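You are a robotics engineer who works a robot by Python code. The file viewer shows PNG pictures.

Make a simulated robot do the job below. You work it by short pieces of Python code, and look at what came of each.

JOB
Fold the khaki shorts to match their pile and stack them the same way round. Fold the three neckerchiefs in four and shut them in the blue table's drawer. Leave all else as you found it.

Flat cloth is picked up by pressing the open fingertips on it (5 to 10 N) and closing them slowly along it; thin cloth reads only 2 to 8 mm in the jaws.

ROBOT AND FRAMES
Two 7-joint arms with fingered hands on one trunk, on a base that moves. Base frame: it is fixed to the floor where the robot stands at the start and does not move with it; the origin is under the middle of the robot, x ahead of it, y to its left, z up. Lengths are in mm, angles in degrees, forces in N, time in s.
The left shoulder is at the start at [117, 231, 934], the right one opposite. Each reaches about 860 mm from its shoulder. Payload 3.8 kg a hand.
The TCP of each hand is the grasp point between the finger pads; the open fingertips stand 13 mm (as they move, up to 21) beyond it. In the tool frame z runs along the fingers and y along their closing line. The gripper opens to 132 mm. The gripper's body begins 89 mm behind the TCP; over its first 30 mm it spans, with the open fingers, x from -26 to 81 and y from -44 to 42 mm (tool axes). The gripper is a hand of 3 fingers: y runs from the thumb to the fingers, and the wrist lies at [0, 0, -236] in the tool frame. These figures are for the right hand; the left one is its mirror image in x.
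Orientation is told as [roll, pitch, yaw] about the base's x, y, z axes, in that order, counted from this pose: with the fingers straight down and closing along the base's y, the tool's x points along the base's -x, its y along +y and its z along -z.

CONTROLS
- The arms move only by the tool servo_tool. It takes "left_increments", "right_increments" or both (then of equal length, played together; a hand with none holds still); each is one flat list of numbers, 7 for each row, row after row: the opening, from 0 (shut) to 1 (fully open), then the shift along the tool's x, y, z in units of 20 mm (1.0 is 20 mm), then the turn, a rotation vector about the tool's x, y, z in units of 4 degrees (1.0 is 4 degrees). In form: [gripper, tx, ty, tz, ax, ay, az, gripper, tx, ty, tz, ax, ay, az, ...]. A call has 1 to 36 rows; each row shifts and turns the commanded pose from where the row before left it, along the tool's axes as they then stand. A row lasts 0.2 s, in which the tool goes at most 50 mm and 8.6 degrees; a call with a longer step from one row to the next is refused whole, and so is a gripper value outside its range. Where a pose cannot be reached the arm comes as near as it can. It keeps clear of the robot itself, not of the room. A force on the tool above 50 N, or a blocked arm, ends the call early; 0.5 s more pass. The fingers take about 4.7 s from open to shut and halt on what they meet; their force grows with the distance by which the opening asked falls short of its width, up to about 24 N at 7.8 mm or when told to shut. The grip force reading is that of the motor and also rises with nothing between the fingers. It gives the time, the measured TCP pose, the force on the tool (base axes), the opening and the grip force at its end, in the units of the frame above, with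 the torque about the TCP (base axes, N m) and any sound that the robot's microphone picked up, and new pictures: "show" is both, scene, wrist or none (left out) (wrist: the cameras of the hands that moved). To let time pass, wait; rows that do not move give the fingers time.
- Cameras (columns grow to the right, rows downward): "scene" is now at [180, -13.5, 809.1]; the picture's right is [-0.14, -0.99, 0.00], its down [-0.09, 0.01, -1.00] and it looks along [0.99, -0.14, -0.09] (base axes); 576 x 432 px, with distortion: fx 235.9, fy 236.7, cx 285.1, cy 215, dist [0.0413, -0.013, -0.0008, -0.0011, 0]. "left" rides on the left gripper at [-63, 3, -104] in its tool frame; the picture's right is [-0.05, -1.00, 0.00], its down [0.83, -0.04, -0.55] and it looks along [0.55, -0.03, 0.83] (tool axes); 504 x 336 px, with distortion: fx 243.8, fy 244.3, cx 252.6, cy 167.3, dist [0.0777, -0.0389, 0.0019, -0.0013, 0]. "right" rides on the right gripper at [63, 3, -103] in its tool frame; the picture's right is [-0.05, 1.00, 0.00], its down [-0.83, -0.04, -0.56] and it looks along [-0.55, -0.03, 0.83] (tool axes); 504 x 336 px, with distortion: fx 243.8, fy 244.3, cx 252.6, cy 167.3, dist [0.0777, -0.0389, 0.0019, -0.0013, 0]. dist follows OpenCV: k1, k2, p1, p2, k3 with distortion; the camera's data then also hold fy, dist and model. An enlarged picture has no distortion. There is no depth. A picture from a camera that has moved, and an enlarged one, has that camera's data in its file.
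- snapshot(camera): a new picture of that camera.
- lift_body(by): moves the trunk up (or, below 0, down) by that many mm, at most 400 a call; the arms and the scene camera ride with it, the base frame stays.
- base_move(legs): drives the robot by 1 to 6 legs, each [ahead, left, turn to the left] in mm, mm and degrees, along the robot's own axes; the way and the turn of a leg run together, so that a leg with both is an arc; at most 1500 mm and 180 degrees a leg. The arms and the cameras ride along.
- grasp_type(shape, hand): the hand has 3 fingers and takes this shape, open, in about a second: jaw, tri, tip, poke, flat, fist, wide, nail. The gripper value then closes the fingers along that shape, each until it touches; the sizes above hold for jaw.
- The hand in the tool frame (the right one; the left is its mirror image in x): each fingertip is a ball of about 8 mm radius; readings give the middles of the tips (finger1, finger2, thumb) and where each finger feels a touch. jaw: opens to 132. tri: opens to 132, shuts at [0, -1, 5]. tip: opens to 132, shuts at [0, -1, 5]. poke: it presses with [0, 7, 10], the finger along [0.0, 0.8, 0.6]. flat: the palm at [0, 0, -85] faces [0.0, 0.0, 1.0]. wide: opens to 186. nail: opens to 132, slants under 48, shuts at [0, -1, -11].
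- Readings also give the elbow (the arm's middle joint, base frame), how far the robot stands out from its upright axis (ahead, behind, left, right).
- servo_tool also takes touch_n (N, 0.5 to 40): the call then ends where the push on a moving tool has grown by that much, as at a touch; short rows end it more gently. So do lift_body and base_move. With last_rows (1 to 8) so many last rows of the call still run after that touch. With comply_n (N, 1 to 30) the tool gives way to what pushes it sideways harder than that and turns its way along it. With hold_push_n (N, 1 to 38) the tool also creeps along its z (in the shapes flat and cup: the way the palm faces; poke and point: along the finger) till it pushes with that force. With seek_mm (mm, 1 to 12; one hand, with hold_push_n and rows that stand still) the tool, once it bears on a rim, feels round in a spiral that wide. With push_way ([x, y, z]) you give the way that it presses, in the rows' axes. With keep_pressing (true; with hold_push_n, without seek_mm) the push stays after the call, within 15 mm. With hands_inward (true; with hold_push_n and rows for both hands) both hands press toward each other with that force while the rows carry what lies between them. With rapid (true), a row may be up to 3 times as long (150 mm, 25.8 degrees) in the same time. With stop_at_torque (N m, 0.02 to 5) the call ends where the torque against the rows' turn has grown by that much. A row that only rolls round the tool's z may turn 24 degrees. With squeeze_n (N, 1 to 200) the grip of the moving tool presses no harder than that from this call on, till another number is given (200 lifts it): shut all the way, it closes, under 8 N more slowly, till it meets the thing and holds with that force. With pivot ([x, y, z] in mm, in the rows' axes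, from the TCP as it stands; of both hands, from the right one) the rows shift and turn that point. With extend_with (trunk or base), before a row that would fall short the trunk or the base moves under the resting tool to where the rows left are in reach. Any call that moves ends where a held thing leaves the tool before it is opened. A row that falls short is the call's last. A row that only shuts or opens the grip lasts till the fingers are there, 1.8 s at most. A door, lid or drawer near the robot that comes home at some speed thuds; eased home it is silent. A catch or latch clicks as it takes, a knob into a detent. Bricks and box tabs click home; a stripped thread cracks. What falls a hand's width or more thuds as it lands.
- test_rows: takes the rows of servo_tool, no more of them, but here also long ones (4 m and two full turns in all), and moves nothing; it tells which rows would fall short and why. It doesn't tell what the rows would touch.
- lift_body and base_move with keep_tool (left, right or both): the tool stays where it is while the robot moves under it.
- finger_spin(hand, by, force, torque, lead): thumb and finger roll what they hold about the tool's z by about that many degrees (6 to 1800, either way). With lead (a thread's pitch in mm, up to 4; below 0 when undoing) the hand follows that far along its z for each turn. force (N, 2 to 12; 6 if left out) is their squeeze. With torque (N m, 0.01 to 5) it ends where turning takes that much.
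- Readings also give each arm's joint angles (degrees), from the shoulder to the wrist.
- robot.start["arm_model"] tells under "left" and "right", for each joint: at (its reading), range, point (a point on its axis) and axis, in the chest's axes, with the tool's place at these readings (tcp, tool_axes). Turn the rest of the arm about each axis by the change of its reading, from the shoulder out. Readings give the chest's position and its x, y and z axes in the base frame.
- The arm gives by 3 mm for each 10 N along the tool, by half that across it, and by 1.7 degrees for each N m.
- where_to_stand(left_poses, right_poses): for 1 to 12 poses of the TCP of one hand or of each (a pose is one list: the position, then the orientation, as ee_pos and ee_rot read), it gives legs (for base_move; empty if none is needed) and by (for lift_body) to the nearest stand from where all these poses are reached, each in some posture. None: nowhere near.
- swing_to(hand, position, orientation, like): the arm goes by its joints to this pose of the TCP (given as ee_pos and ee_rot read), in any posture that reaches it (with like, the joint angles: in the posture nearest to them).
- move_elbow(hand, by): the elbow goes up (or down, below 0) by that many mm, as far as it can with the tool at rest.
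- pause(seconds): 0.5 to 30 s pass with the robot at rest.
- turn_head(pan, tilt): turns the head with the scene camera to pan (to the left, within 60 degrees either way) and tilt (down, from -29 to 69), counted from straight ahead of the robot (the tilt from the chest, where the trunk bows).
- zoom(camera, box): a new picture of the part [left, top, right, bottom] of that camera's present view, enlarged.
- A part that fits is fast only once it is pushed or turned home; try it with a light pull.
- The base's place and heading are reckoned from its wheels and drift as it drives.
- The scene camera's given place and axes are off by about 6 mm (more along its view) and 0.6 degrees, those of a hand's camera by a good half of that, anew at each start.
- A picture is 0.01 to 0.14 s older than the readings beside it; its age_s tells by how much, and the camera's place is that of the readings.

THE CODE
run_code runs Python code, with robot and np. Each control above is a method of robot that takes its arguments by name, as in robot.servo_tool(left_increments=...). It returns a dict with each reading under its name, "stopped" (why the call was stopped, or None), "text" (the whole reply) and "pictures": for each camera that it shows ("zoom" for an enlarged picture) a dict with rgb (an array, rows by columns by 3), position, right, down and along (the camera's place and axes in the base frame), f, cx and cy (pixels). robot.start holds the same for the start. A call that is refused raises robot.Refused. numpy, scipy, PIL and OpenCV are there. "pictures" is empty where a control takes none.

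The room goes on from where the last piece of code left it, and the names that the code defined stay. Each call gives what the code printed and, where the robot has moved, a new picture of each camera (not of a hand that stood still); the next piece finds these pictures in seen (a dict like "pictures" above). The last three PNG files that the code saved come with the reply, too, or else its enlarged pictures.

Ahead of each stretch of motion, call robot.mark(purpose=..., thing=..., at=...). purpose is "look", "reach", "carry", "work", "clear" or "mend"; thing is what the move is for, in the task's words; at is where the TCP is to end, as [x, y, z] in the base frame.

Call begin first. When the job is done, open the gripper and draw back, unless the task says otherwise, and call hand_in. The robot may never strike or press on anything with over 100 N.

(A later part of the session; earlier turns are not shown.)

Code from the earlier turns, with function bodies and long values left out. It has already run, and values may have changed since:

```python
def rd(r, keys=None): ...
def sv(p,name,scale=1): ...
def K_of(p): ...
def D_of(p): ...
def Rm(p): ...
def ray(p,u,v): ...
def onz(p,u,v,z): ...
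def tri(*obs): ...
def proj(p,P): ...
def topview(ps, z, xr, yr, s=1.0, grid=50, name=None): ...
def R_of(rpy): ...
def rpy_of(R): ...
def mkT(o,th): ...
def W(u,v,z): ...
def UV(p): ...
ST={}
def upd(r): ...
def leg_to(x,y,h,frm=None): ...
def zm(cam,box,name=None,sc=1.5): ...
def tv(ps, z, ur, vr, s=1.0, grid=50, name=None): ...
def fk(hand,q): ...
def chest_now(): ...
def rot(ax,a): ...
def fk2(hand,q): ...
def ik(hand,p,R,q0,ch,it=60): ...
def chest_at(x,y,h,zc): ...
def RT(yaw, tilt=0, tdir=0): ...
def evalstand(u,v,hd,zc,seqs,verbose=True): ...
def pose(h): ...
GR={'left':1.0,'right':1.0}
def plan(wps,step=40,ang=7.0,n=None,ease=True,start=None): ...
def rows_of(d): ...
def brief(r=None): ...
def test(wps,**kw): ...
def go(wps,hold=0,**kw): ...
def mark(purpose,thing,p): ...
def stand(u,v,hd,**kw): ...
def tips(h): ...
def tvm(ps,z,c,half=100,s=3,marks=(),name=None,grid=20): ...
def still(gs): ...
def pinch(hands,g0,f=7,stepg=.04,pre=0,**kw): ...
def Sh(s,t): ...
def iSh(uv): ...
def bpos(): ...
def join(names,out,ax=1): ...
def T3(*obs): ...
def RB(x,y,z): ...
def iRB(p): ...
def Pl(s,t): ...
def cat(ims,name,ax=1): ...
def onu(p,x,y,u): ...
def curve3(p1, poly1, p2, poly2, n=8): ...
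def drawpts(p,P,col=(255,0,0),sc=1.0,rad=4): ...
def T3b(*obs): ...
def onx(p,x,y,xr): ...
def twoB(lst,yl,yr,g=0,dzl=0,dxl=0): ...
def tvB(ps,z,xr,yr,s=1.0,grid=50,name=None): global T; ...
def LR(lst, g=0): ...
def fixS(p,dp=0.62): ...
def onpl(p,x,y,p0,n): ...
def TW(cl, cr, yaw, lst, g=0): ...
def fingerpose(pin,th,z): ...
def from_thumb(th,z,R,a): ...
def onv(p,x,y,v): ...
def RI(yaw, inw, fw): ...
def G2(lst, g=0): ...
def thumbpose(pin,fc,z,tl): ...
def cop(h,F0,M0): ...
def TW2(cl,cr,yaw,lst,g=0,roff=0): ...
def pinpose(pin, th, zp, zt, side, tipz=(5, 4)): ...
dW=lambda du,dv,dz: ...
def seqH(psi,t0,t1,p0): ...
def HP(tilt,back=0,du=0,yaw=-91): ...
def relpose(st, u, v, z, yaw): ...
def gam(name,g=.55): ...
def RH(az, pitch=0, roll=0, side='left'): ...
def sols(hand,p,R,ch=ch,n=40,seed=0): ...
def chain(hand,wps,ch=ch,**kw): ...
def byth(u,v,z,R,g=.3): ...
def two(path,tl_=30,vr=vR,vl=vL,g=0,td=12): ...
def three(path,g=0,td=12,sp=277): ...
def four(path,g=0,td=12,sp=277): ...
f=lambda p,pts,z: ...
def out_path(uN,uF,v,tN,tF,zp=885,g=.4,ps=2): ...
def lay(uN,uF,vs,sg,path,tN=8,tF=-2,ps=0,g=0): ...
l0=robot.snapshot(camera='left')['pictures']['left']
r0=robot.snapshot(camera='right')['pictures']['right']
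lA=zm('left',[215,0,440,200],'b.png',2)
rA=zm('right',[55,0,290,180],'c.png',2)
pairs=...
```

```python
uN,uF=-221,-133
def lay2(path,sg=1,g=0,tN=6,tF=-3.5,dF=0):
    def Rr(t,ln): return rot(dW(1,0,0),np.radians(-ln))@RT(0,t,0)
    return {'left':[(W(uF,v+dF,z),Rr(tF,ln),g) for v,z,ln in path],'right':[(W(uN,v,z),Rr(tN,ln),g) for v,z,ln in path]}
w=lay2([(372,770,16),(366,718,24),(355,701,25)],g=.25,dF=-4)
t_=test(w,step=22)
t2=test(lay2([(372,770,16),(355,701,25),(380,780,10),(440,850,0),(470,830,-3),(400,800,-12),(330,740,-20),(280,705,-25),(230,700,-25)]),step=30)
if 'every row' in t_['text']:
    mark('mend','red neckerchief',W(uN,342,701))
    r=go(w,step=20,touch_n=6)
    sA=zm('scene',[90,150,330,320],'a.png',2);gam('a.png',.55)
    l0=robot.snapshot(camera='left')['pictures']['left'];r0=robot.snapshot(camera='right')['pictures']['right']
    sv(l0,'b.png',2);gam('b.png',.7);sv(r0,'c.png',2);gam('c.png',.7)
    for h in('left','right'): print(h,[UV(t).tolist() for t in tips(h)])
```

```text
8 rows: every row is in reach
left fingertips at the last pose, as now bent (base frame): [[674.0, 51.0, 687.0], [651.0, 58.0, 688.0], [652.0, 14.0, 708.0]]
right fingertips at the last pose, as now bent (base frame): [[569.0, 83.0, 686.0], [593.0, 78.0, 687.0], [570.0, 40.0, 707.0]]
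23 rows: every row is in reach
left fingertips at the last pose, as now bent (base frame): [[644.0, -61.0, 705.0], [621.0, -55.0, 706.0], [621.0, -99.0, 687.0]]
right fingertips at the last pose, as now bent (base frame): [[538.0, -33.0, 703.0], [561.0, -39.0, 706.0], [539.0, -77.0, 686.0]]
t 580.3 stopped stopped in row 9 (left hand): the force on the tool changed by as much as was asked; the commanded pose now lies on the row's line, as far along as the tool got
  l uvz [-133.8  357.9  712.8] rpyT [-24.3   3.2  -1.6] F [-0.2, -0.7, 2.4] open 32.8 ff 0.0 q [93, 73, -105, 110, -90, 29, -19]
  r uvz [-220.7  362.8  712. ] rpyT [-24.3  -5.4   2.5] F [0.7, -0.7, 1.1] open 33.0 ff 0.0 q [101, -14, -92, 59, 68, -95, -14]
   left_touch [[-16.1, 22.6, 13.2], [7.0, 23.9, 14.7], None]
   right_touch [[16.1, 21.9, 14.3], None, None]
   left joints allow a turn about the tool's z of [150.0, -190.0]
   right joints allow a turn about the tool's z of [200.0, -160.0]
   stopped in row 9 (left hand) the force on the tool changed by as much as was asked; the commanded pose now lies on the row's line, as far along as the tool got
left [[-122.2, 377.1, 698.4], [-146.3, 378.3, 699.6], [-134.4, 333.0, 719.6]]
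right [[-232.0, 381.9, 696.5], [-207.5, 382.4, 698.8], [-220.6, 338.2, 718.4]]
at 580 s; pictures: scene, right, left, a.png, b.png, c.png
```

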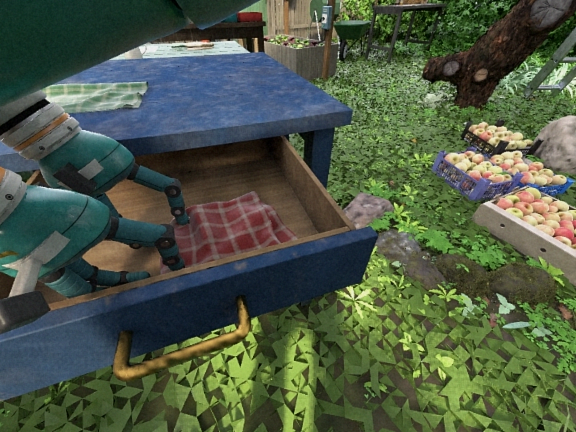

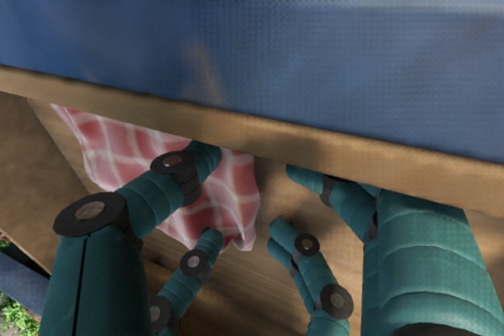

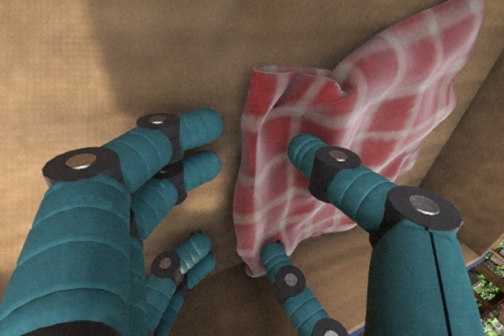

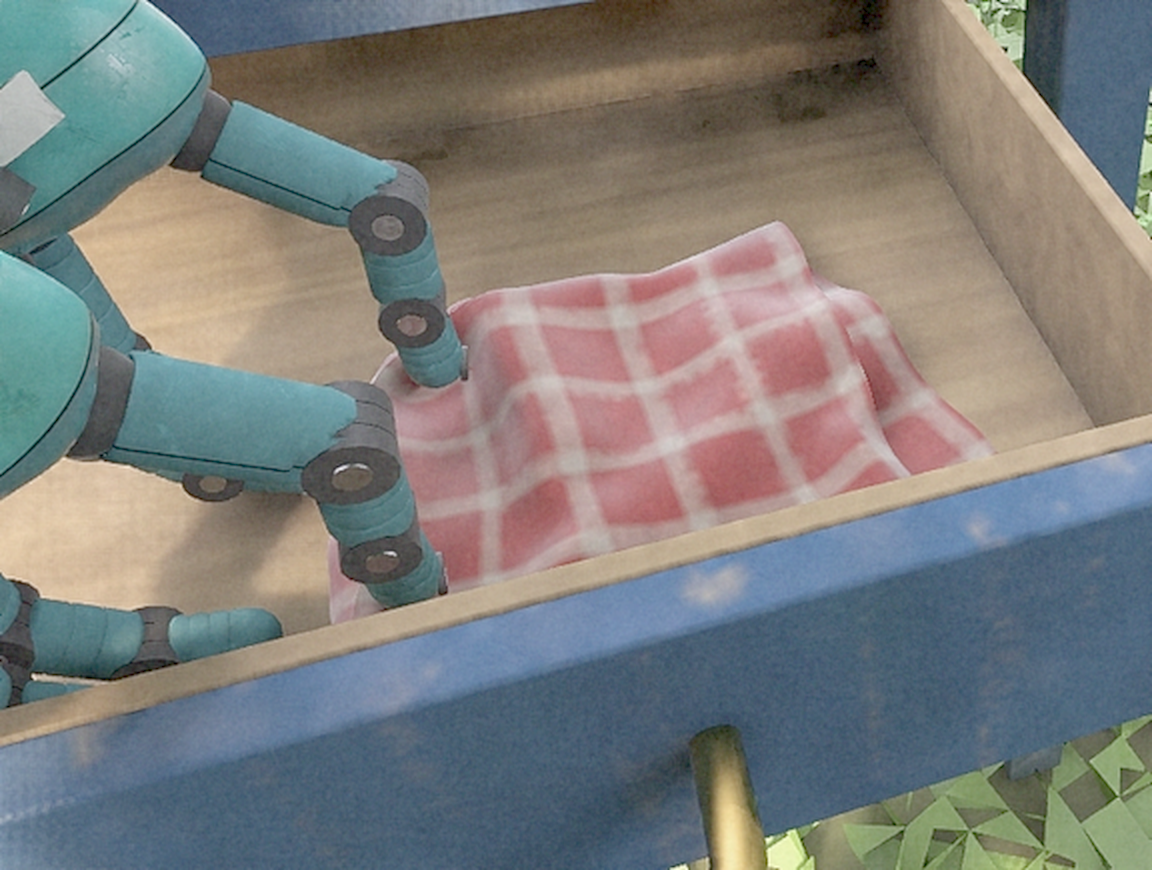

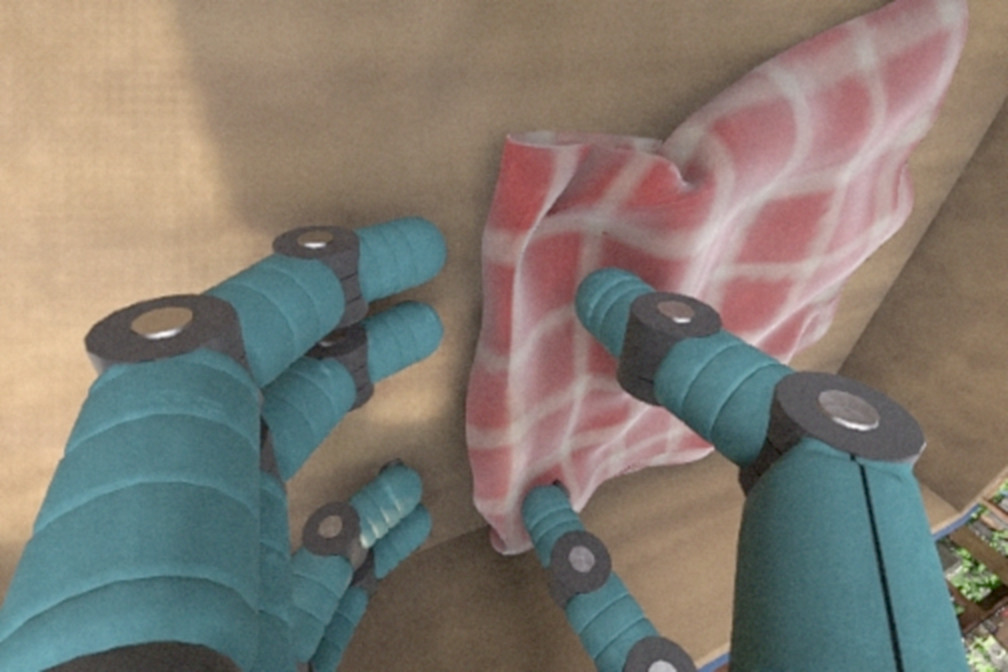

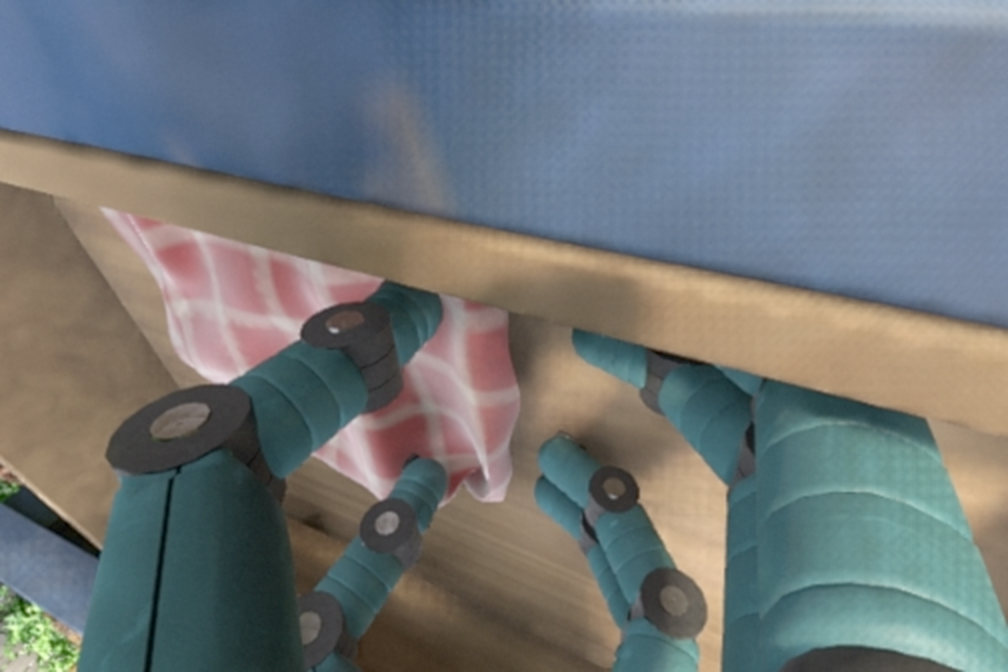

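```python
lB=zm('left',[215,50,345,290],'a.png',2.0);gam('a.png',.7)
print('far end',T3((lA,283/2,116/2),(l0,508/2,137/2)))
print('edge stripe 1',T3((lA,258/2,212/2),(l0,485/2,250/2)))
print('edge stripe 2',T3((lA,246/2,325/2),(l0,478/2,370/2)))
print('edge stripe 3',T3((lA,225/2,417/2),(l0,468/2,442/2)))
print('near end',T3((lA,250/2,590/2),(l0,497/2,552/2)))
print('floor junction',T3((lA,760/2,595/2),(l0,835/2,385/2)), [UV(onz(l0,440/2,543/2,z)) for z in(678,688)],[UV(onz(lA,200/2,583/2,z)) for z in(678,688)])
print('notch',T3((lA,430/2,168/2),(l0,690/2,187/2)))
```

```text
far end (array([-96. , 351.4, 696.8]), [0.7, 0.7])
edge stripe 1 (array([-121.3,  357.4,  699.6]), [0.0, 0.0])
edge stripe 2 (array([-152.8,  361. ,  707.9]), [1.5, 1.5])
edge stripe 3 (array([-182.9,  364.9,  707.7]), [0.0, 0.0])
near end (array([-252.9,  352.8,  709. ]), [0.3, 0.3])
floor junction (array([-259.1,  133.6,  691.3]), [7.6, 7.6]) [array([-286. ,  367.4,  678. ]), array([-268.2,  370.1,  688. ])] [array([-274.2,  371.3,  678. ]), array([-266.4,  371.5,  688. ])]
notch (array([-103.6,  314.1,  718.5]), [0.3, 0.3])
at 580 s; pictures: a.png
```

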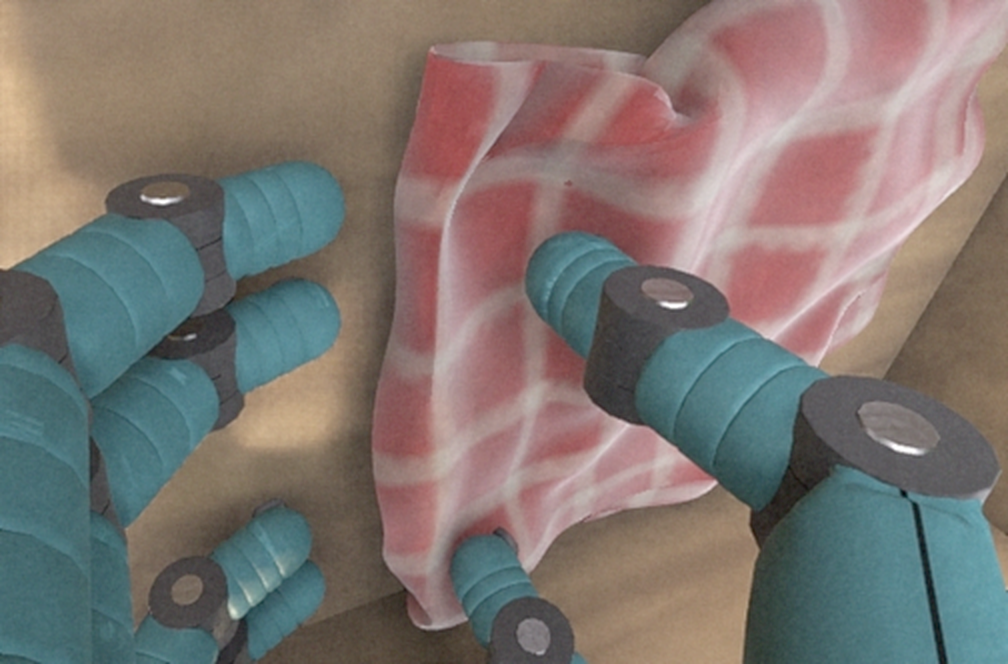

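```python
ZF=689
w=lay2([(353,712,18),(349,709,12)],g=.23,dF=-3)
r=go(w,step=8,ang=5)
for h in('left','right'): print(h,[UV(t).tolist() for t in tips(h)])
gs=[.2,.16,.12,.08,.04,0,0,0,0]
rows=[]
for i,g_ in enumerate(gs): rows+=[g_,0,0,-.02 if 1<=i<=5 else 0,0,0,0]
r=upd(robot.servo_tool(left_increments=rows,right_increments=rows));GR['left']=GR['right']=0;brief(r)
sA=zm('scene',[90,150,330,320],'a.png',2);gam('a.png',.55)
l0=robot.snapshot(camera='left')['pictures']['left'];r0=robot.snapshot(camera='right')['pictures']['right']
sv(l0,'b.png',2);gam('b.png',.7);sv(r0,'c.png',2);gam('c.png',.7)
```

```text
t 581.6 stopped None
  l uvz [-132.   348.   709.5] rpyT [-12.1   3.3  -0.7] F [-0.4, -0.1, 3.3] open 29.4 ff 0.0 q [99, 65, -107, 108, -94, 42, -7]
  r uvz [-220.9  350.7  709.6] rpyT [-12.1  -5.9   1.3] F [1.5, 0.5, 3.7] open 30.6 ff 0.0 q [98, -2, -88, 75, 66, -88, -10]
   left_touch [[-15.5, 20.4, 14.4], None, None]
   right_touch [[15.9, 23.2, 14.2], None, None]
   left joints allow a turn about the tool's z of [160.0, -180.0]
   right joints allow a turn about the tool's z of [210.0, -160.0]
left [[-120.0, 368.7, 699.9], [-144.1, 370.3, 701.2], [-132.3, 323.3, 710.3]]
right [[-232.2, 372.7, 698.5], [-208.4, 372.4, 701.1], [-220.6, 326.2, 711.8]]
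t 584.1 stopped None
  l uvz [-132.4  347.7  709.5] rpyT [-12.3   3.5  -0.8] F [-0.8, -0.2, 0.1] open 8.6 ff 23.6 q [99, 65, -107, 108, -94, 42, -7]
  r uvz [-220.7  349.6  709.7] rpyT [-12.2  -5.9   1.3] F [1.2, -0.6, -0.1] open 5.1 ff 24.2 q [98, -1, -88, 76, 66, -88, -10]
   left_mean force [-0.94, -0.21, 0.17]
   right_mean force [1.25, -0.64, -0.08]
   left joints allow a turn about the tool's z of [160.0, -180.0]
   right joints allow a turn about the tool's z of [210.0, -160.0]
at 584 s; pictures: scene, right, left, a.png, b.png, c.png
```

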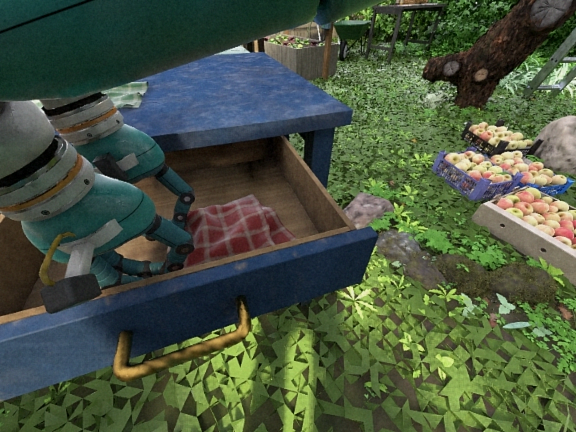

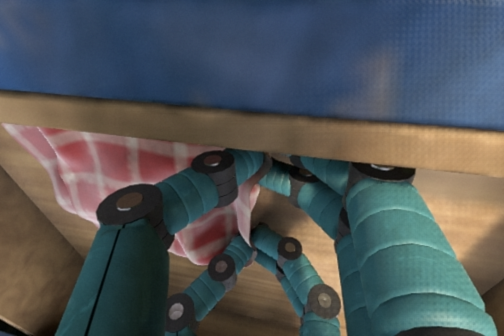

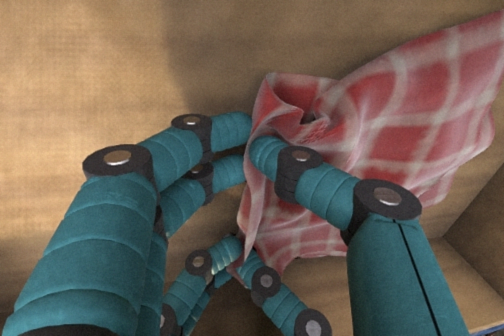

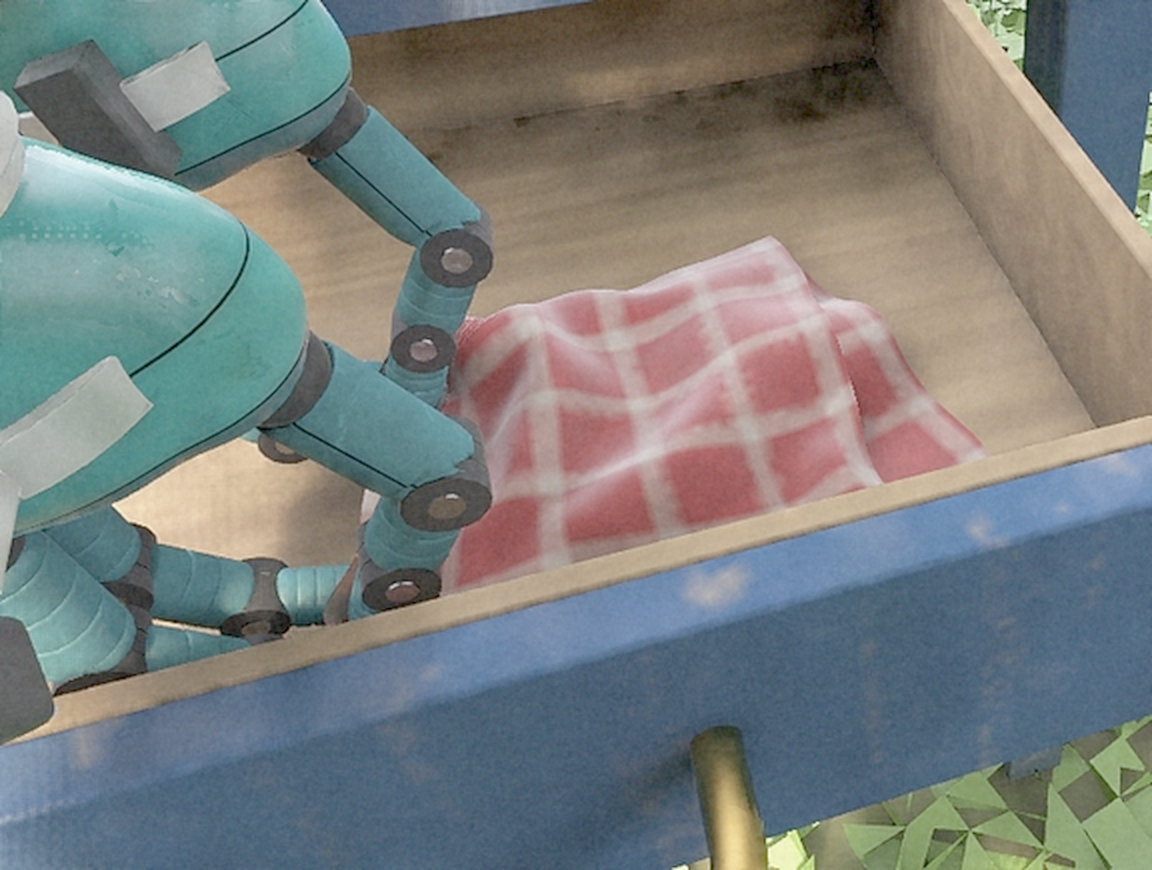

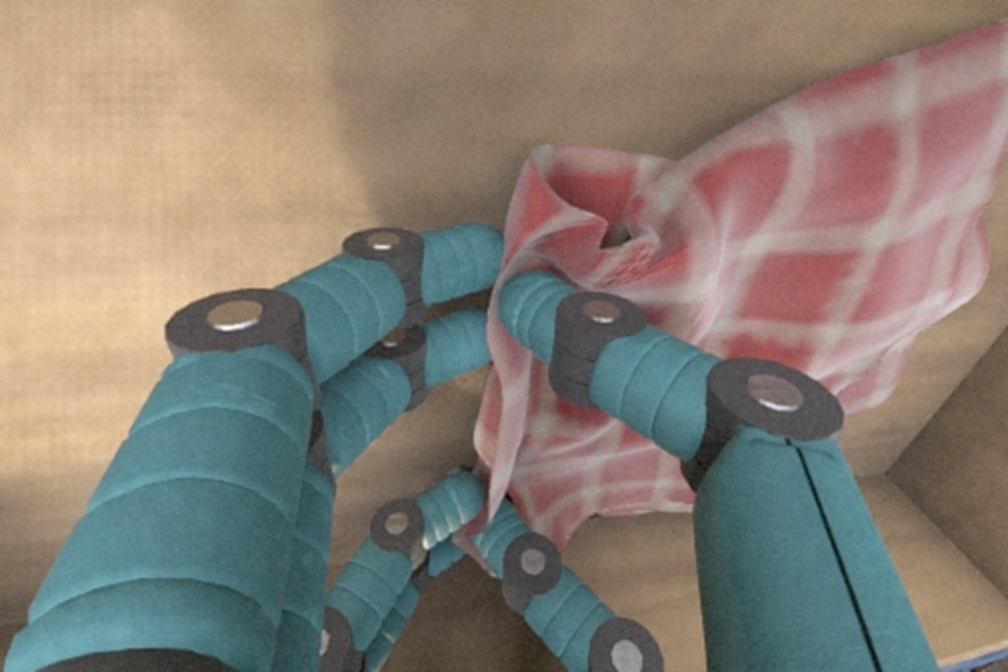

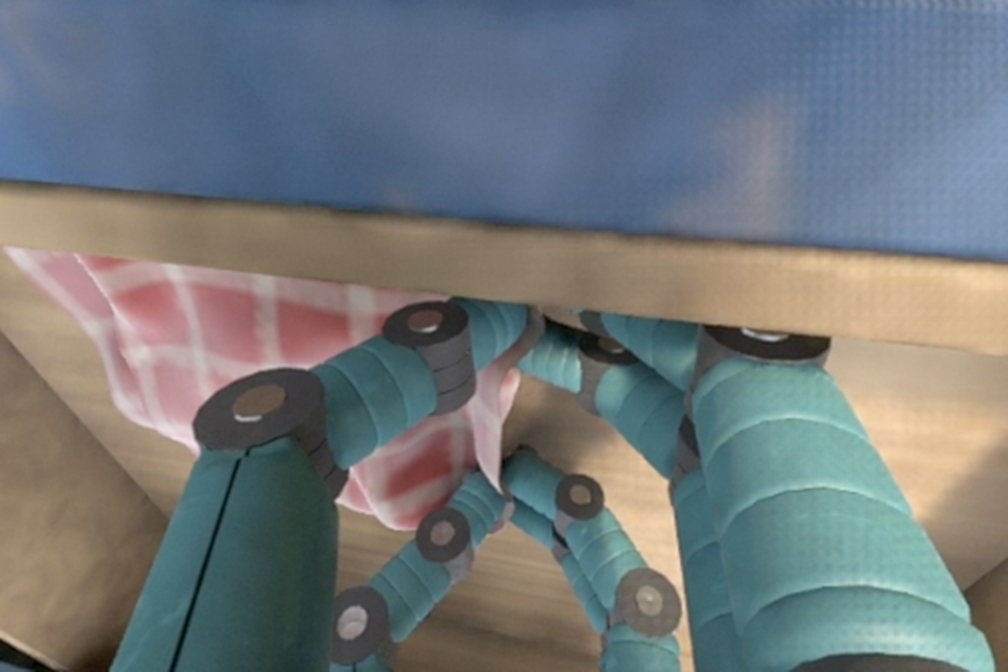

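```python
uN,uF=-219.5,-133
w=lay2([(348,740,8),(345,800,3),(365,868,0)],dF=-1.5)
r=go(w,step=20)
sA=zm('scene',[20,60,330,330],'a.png',2);gam('a.png',.55)
l0=robot.snapshot(camera='left')['pictures']['left'];r0=robot.snapshot(camera='right')['pictures']['right']
sv(l0,'b.png',2);gam('b.png',.7);sv(r0,'c.png',2);gam('c.png',.7)
```

```text
t 586.7 stopped None
  l uvz [-133.5  363.6  868.3] rpyT [ 0.2  3.5 -0. ] F [-1.4, -0.2, -0.9] open 7.8 ff 23.6 q [118, 71, -102, 115, -78, 68, -6]
  r uvz [-218.9  365.9  868.3] rpyT [-0.2 -5.9 -0.1] F [0.9, -0.3, -1.1] open 5.0 ff 23.8 q [108, 9, -72, 92, 77, -93, -7]
   left joints allow a turn about the tool's z of [160.0, -180.0]
   right joints allow a turn about the tool's z of [190.0, -160.0]
at 588 s; pictures: scene, right, left, a.png, b.png, c.png
```

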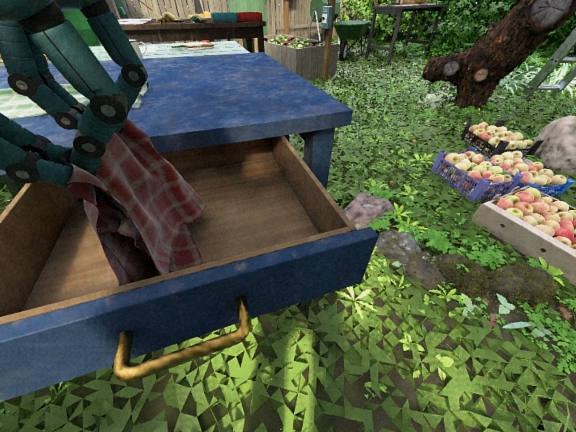

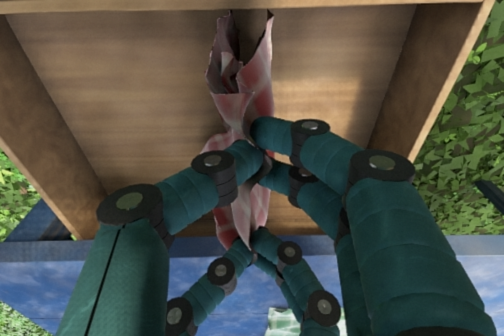

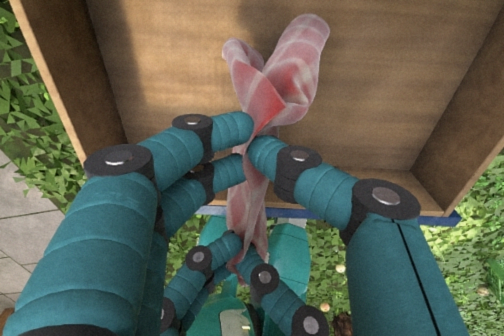

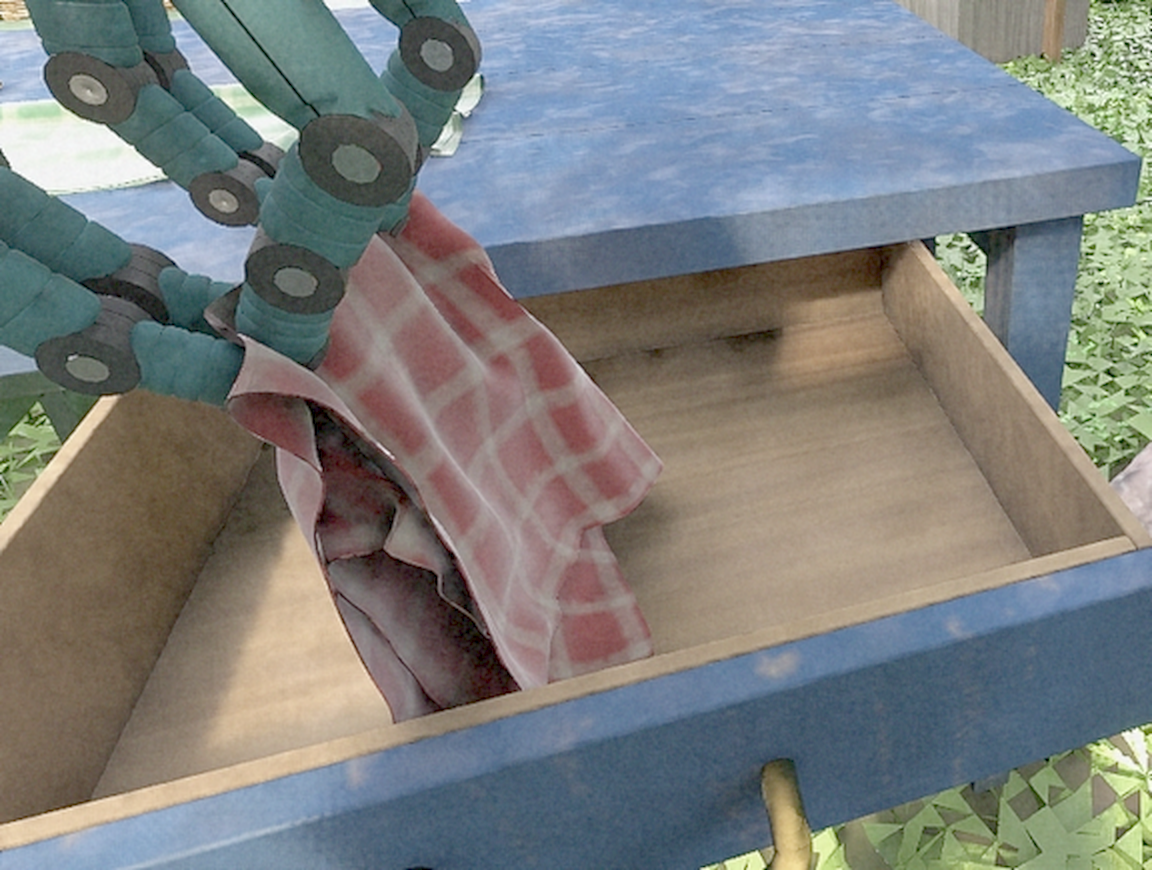

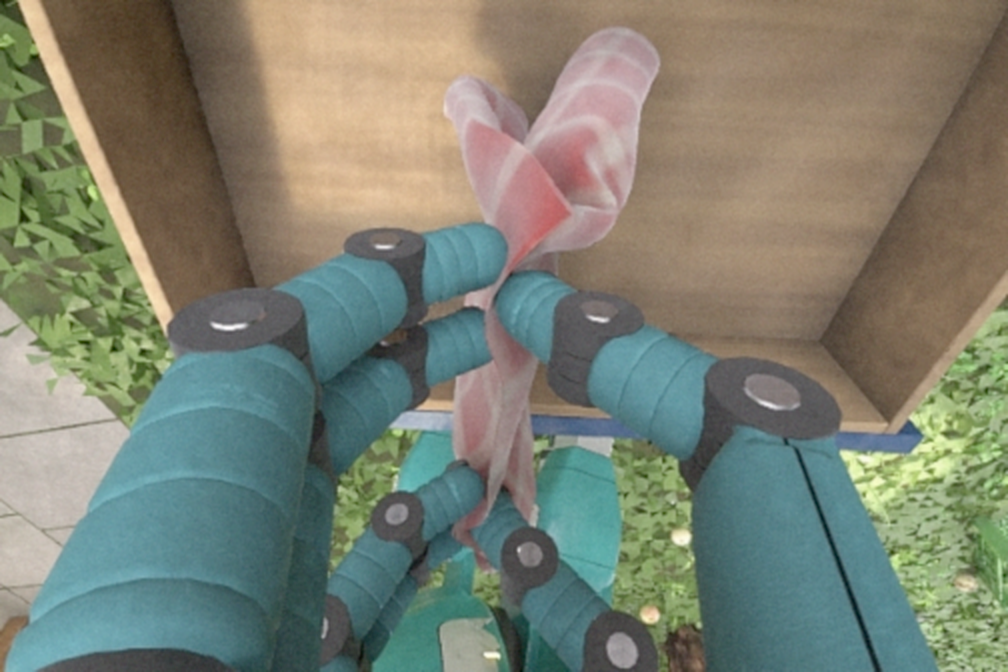

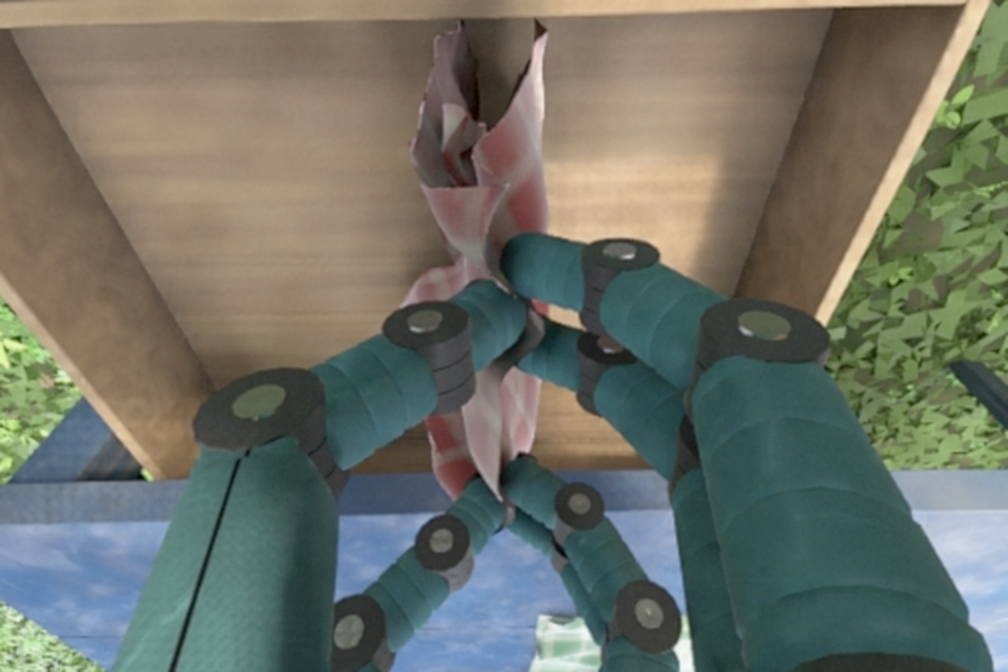

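```python
sB=zm('scene',[50,150,220,300],'b.png',2);gam('b.png',.5)
rB=zm('right',[170,0,310,160],'c.png',2);gam('c.png',.6)
S=fixS(sA,.4)
print('outer ridge end',T3((S,230/2,402/2),(r0,508/2,187/2)))
print('inner ridge end',T3((S,388/2,548/2),(r0,447/2,172/2)),T3((S,388/2,548/2),(r0,445/2,110/2)))
print('far corner R',T3((S,662/2,467/2),(l0,640/2,35/2)))
print(ST['left_fingertips'],ST['right_fingertips'])
```

```text
outer ridge end (array([-245. ,  367.3,  853.4]), [1.6, 1.6])
inner ridge end (array([-234.5,  352.3,  800. ]), [6.5, 6.5]) (array([-251.8,  350.7,  808.8]), [0.4, 0.4])
far corner R (array([-88.6, 294.4, 691.1]), [7.0, 7.0])
[[-12.2, 8.1, 3.1], [11.7, 7.5, 3.0], [-0.2, -5.3, 0.7]] [[11.6, 5.7, 4.4], [-11.8, 6.6, 2.5], [-0.4, -3.6, 0.2]]
at 588 s; pictures: b.png, c.png
```

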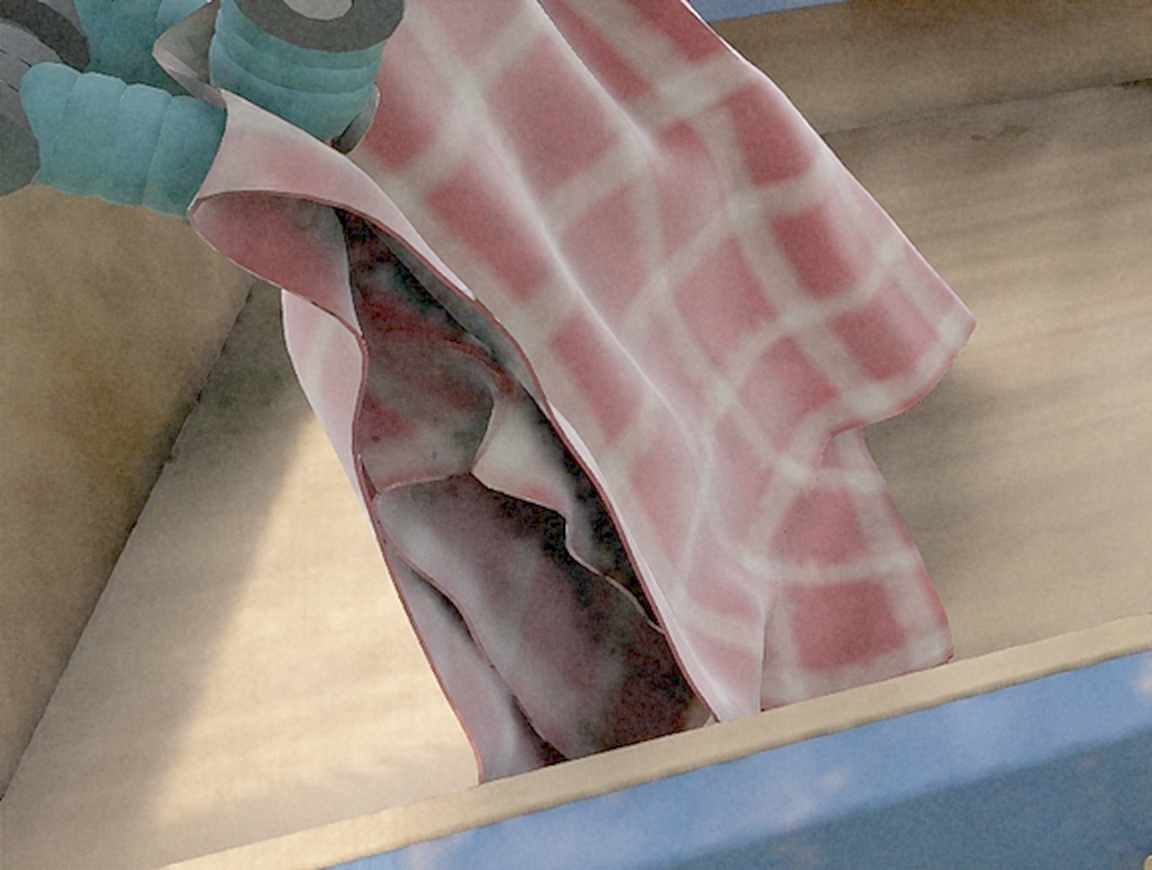

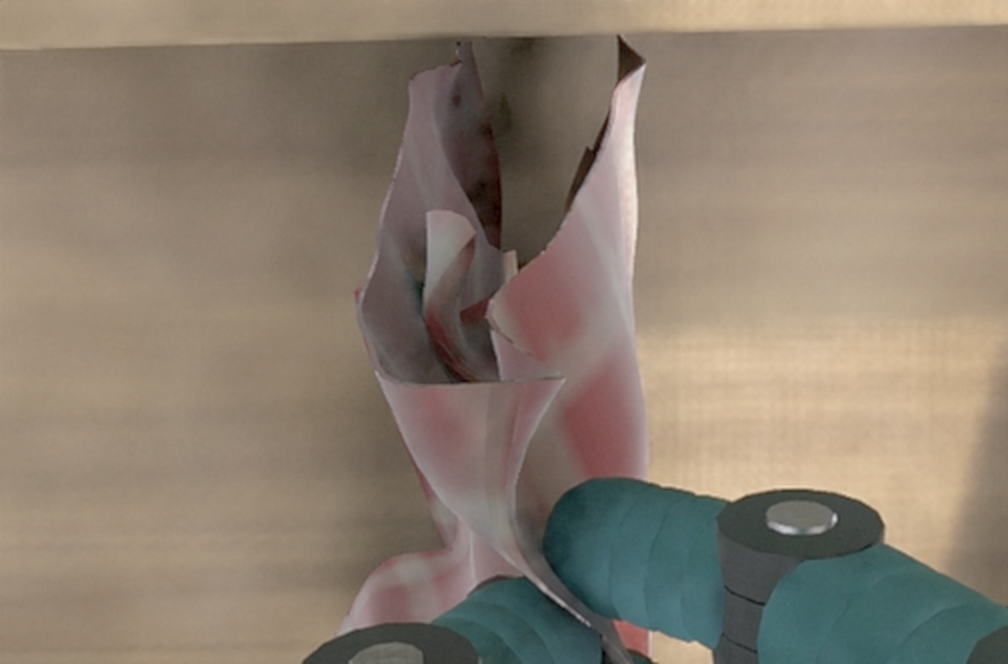

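```python
w={'left':[(W(-135,362,895),RT(0,-14,0),0),(W(-137,360,925),RT(0,-32,0),0)],'right':[(W(-218,363,890),RT(0,9,0),0),(W(-217,361,912),RT(0,13,0),0)]}
t_=test(w,step=12,ang=4)
if 'every row' in t_['text']:
    r=go(w,step=12,ang=4)
    sA=zm('scene',[0,0,310,300],'a.png',2);gam('a.png',.55)
    l0=robot.snapshot(camera='left')['pictures']['left'];r0=robot.snapshot(camera='right')['pictures']['right']
    sv(l0,'b.png',2);gam('b.png',.7);sv(r0,'c.png',2);gam('c.png',.7)
```

```text
9 rows: every row is in reach
left fingertips at the last pose, as now bent (base frame): [[668.0, 52.0, 916.0], [648.0, 57.0, 929.0], [655.0, 40.0, 924.0]]
right fingertips at the last pose, as now bent (base frame): [[571.0, 76.0, 905.0], [594.0, 70.0, 912.0], [579.0, 64.0, 912.0]]
t 590.5 stopped None
  l uvz [-137.1  359.7  924.4] rpyT [-0.2 31.9 -0.2] F [-1.5, -0.4, -0.6] open 7.5 ff 23.8 q [115, 66, -97, 90, -47, 89, -29]
  r uvz [-217.4  360.6  912.4] rpyT [  0.1 -13.   -0.2] F [1.6, -0.2, -0.6] open 5.0 ff 24.4 q [111, 12, -69, 99, 75, -95, -2]
   left joints allow a turn about the tool's z of [150.0, -220.0]
   right joints allow a turn about the tool's z of [180.0, -170.0]
at 592 s; pictures: scene, right, left, a.png, b.png, c.png
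```

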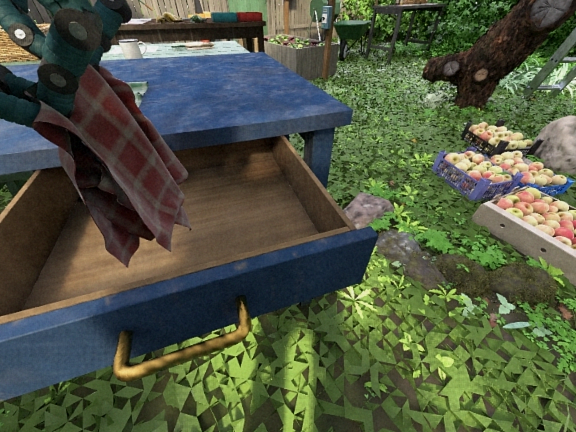

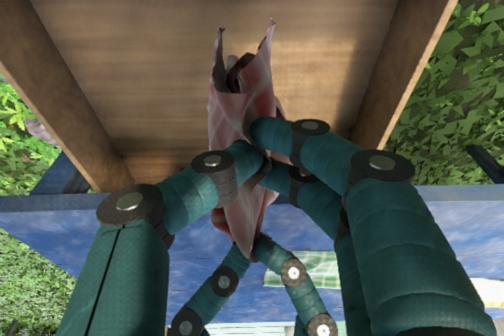

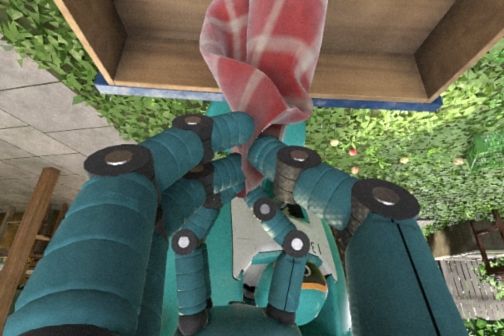

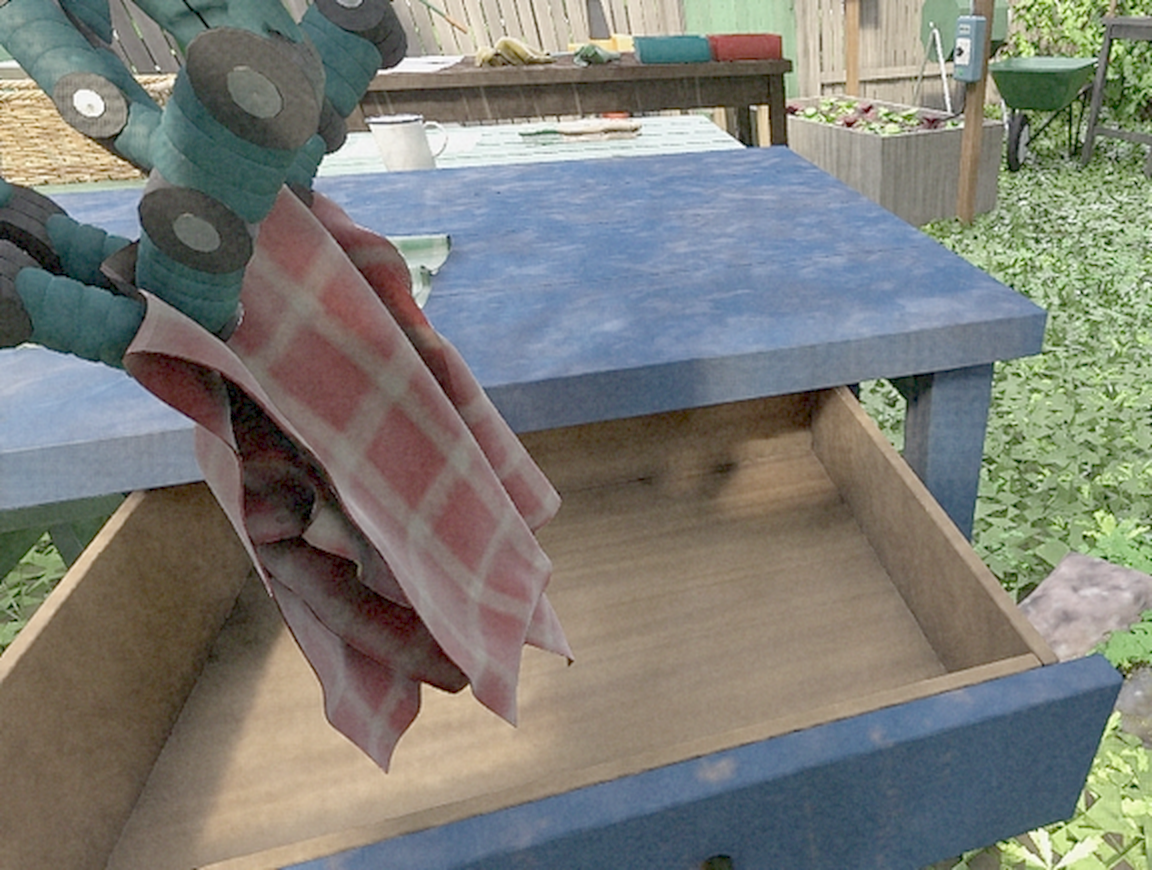

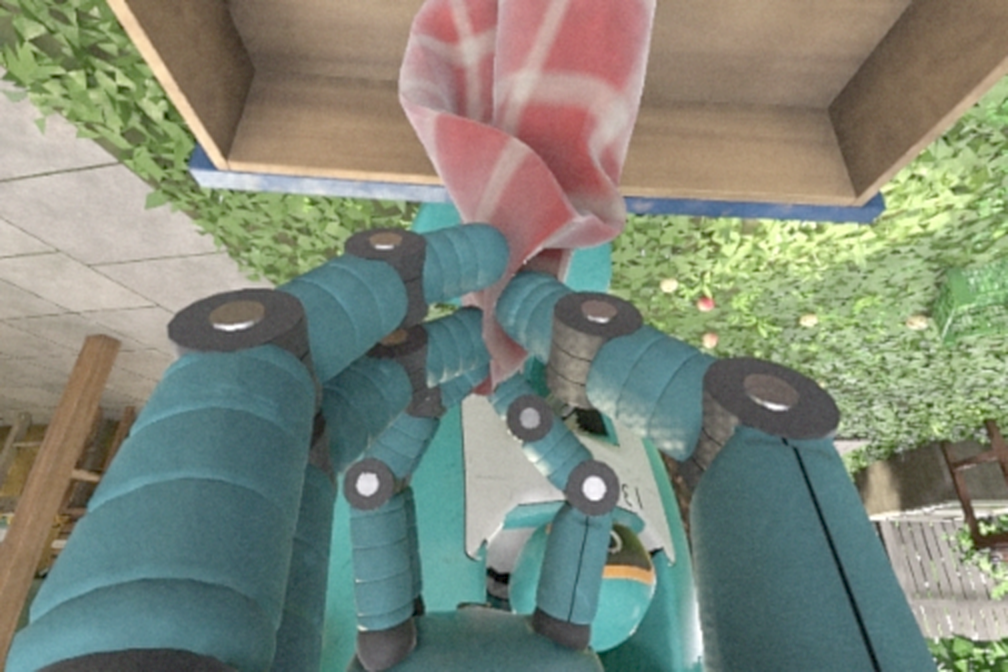

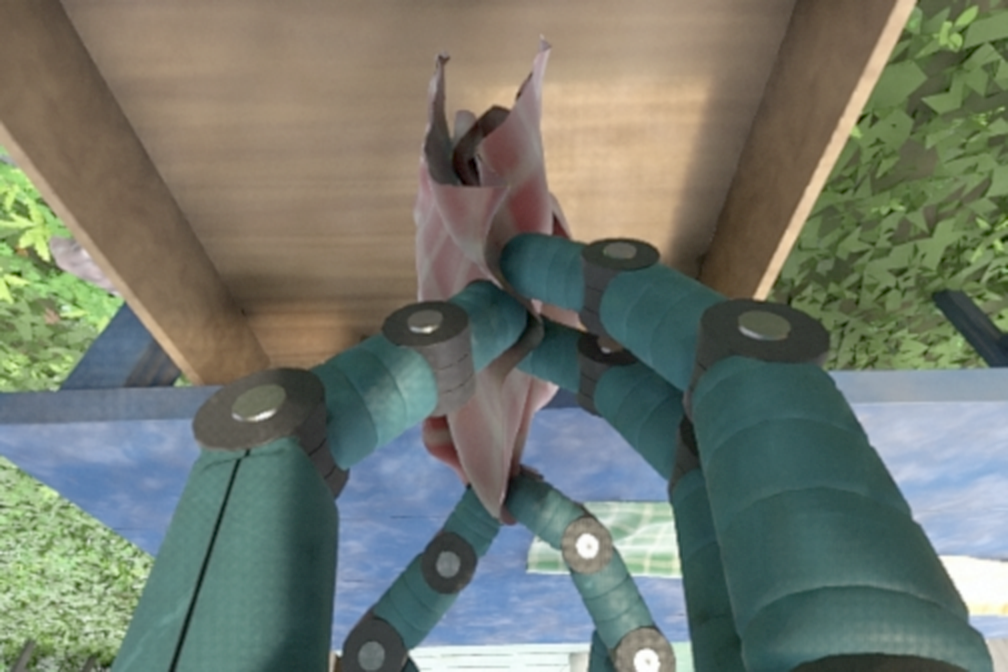

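```python
def arc(pl,a,tl_,rad=83,dv=0):
    a_=np.radians(a);return (W(*pl),RT(0,tl_,0),0),(W(pl[0]-rad*np.cos(a_),pl[1]+dv,pl[2]-rad*np.sin(a_)),RT(0,6+a,0),0)
st=[arc((-125,345,975),18,-22),arc((-85,315,1030),34,-12),arc((-40,290,1040),48,-4)]
w={'left':[s[0] for s in st],'right':[s[1] for s in st]}
t_=test(w,step=18,ang=5)
if 'every row' in t_['text']:
    r=go(w,step=18,ang=5)
    r=upd(robot.turn_head(pan=15,tilt=10))
    s0=robot.snapshot(camera='scene')['pictures']['scene']
    l0=robot.snapshot(camera='left')['pictures']['left'];r0=robot.snapshot(camera='right')['pictures']['right']
    c=proj(s0,[W(-70,290,950)])[0];sA=zm('scene',[c[0]-90,c[1]-90,c[0]+90,c[1]+90],'a.png',2);gam('a.png',.5)
    sv(l0,'b.png',2);gam('b.png',.7);sv(r0,'c.png',2);gam('c.png',.7)
```

```text
12 rows: every row is in reach
left fingertips at the last pose, as now bent (base frame): [[747.0, -42.0, 1037.0], [724.0, -34.0, 1037.0], [732.0, -52.0, 1039.0]]
right fingertips at the last pose, as now bent (base frame): [[678.0, -25.0, 966.0], [691.0, -28.0, 986.0], [679.0, -35.0, 978.0]]
t 594.4 stopped None
  l uvz [ -39.3  289.3 1039.6] rpyT [0.3 4.4 0.2] F [-2.5, 0.4, -3.4] open 7.2 ff 23.7 q [131, 57, -95, 76, -61, 92, -24]
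  r uvz [-95.4 290.6 979.3] rpyT [  0.1 -53.9   0.1] F [3.5, -0.1, 2.6] open 4.6 ff 23.9 q [114, 26, -79, 112, 38, -87, 4]
   left joints allow a turn about the tool's z of [150.0, -210.0]
   right joints allow a turn about the tool's z of [240.0, -230.0]
at 596 s; pictures: scene, right, left, a.png, b.png, c.png
```

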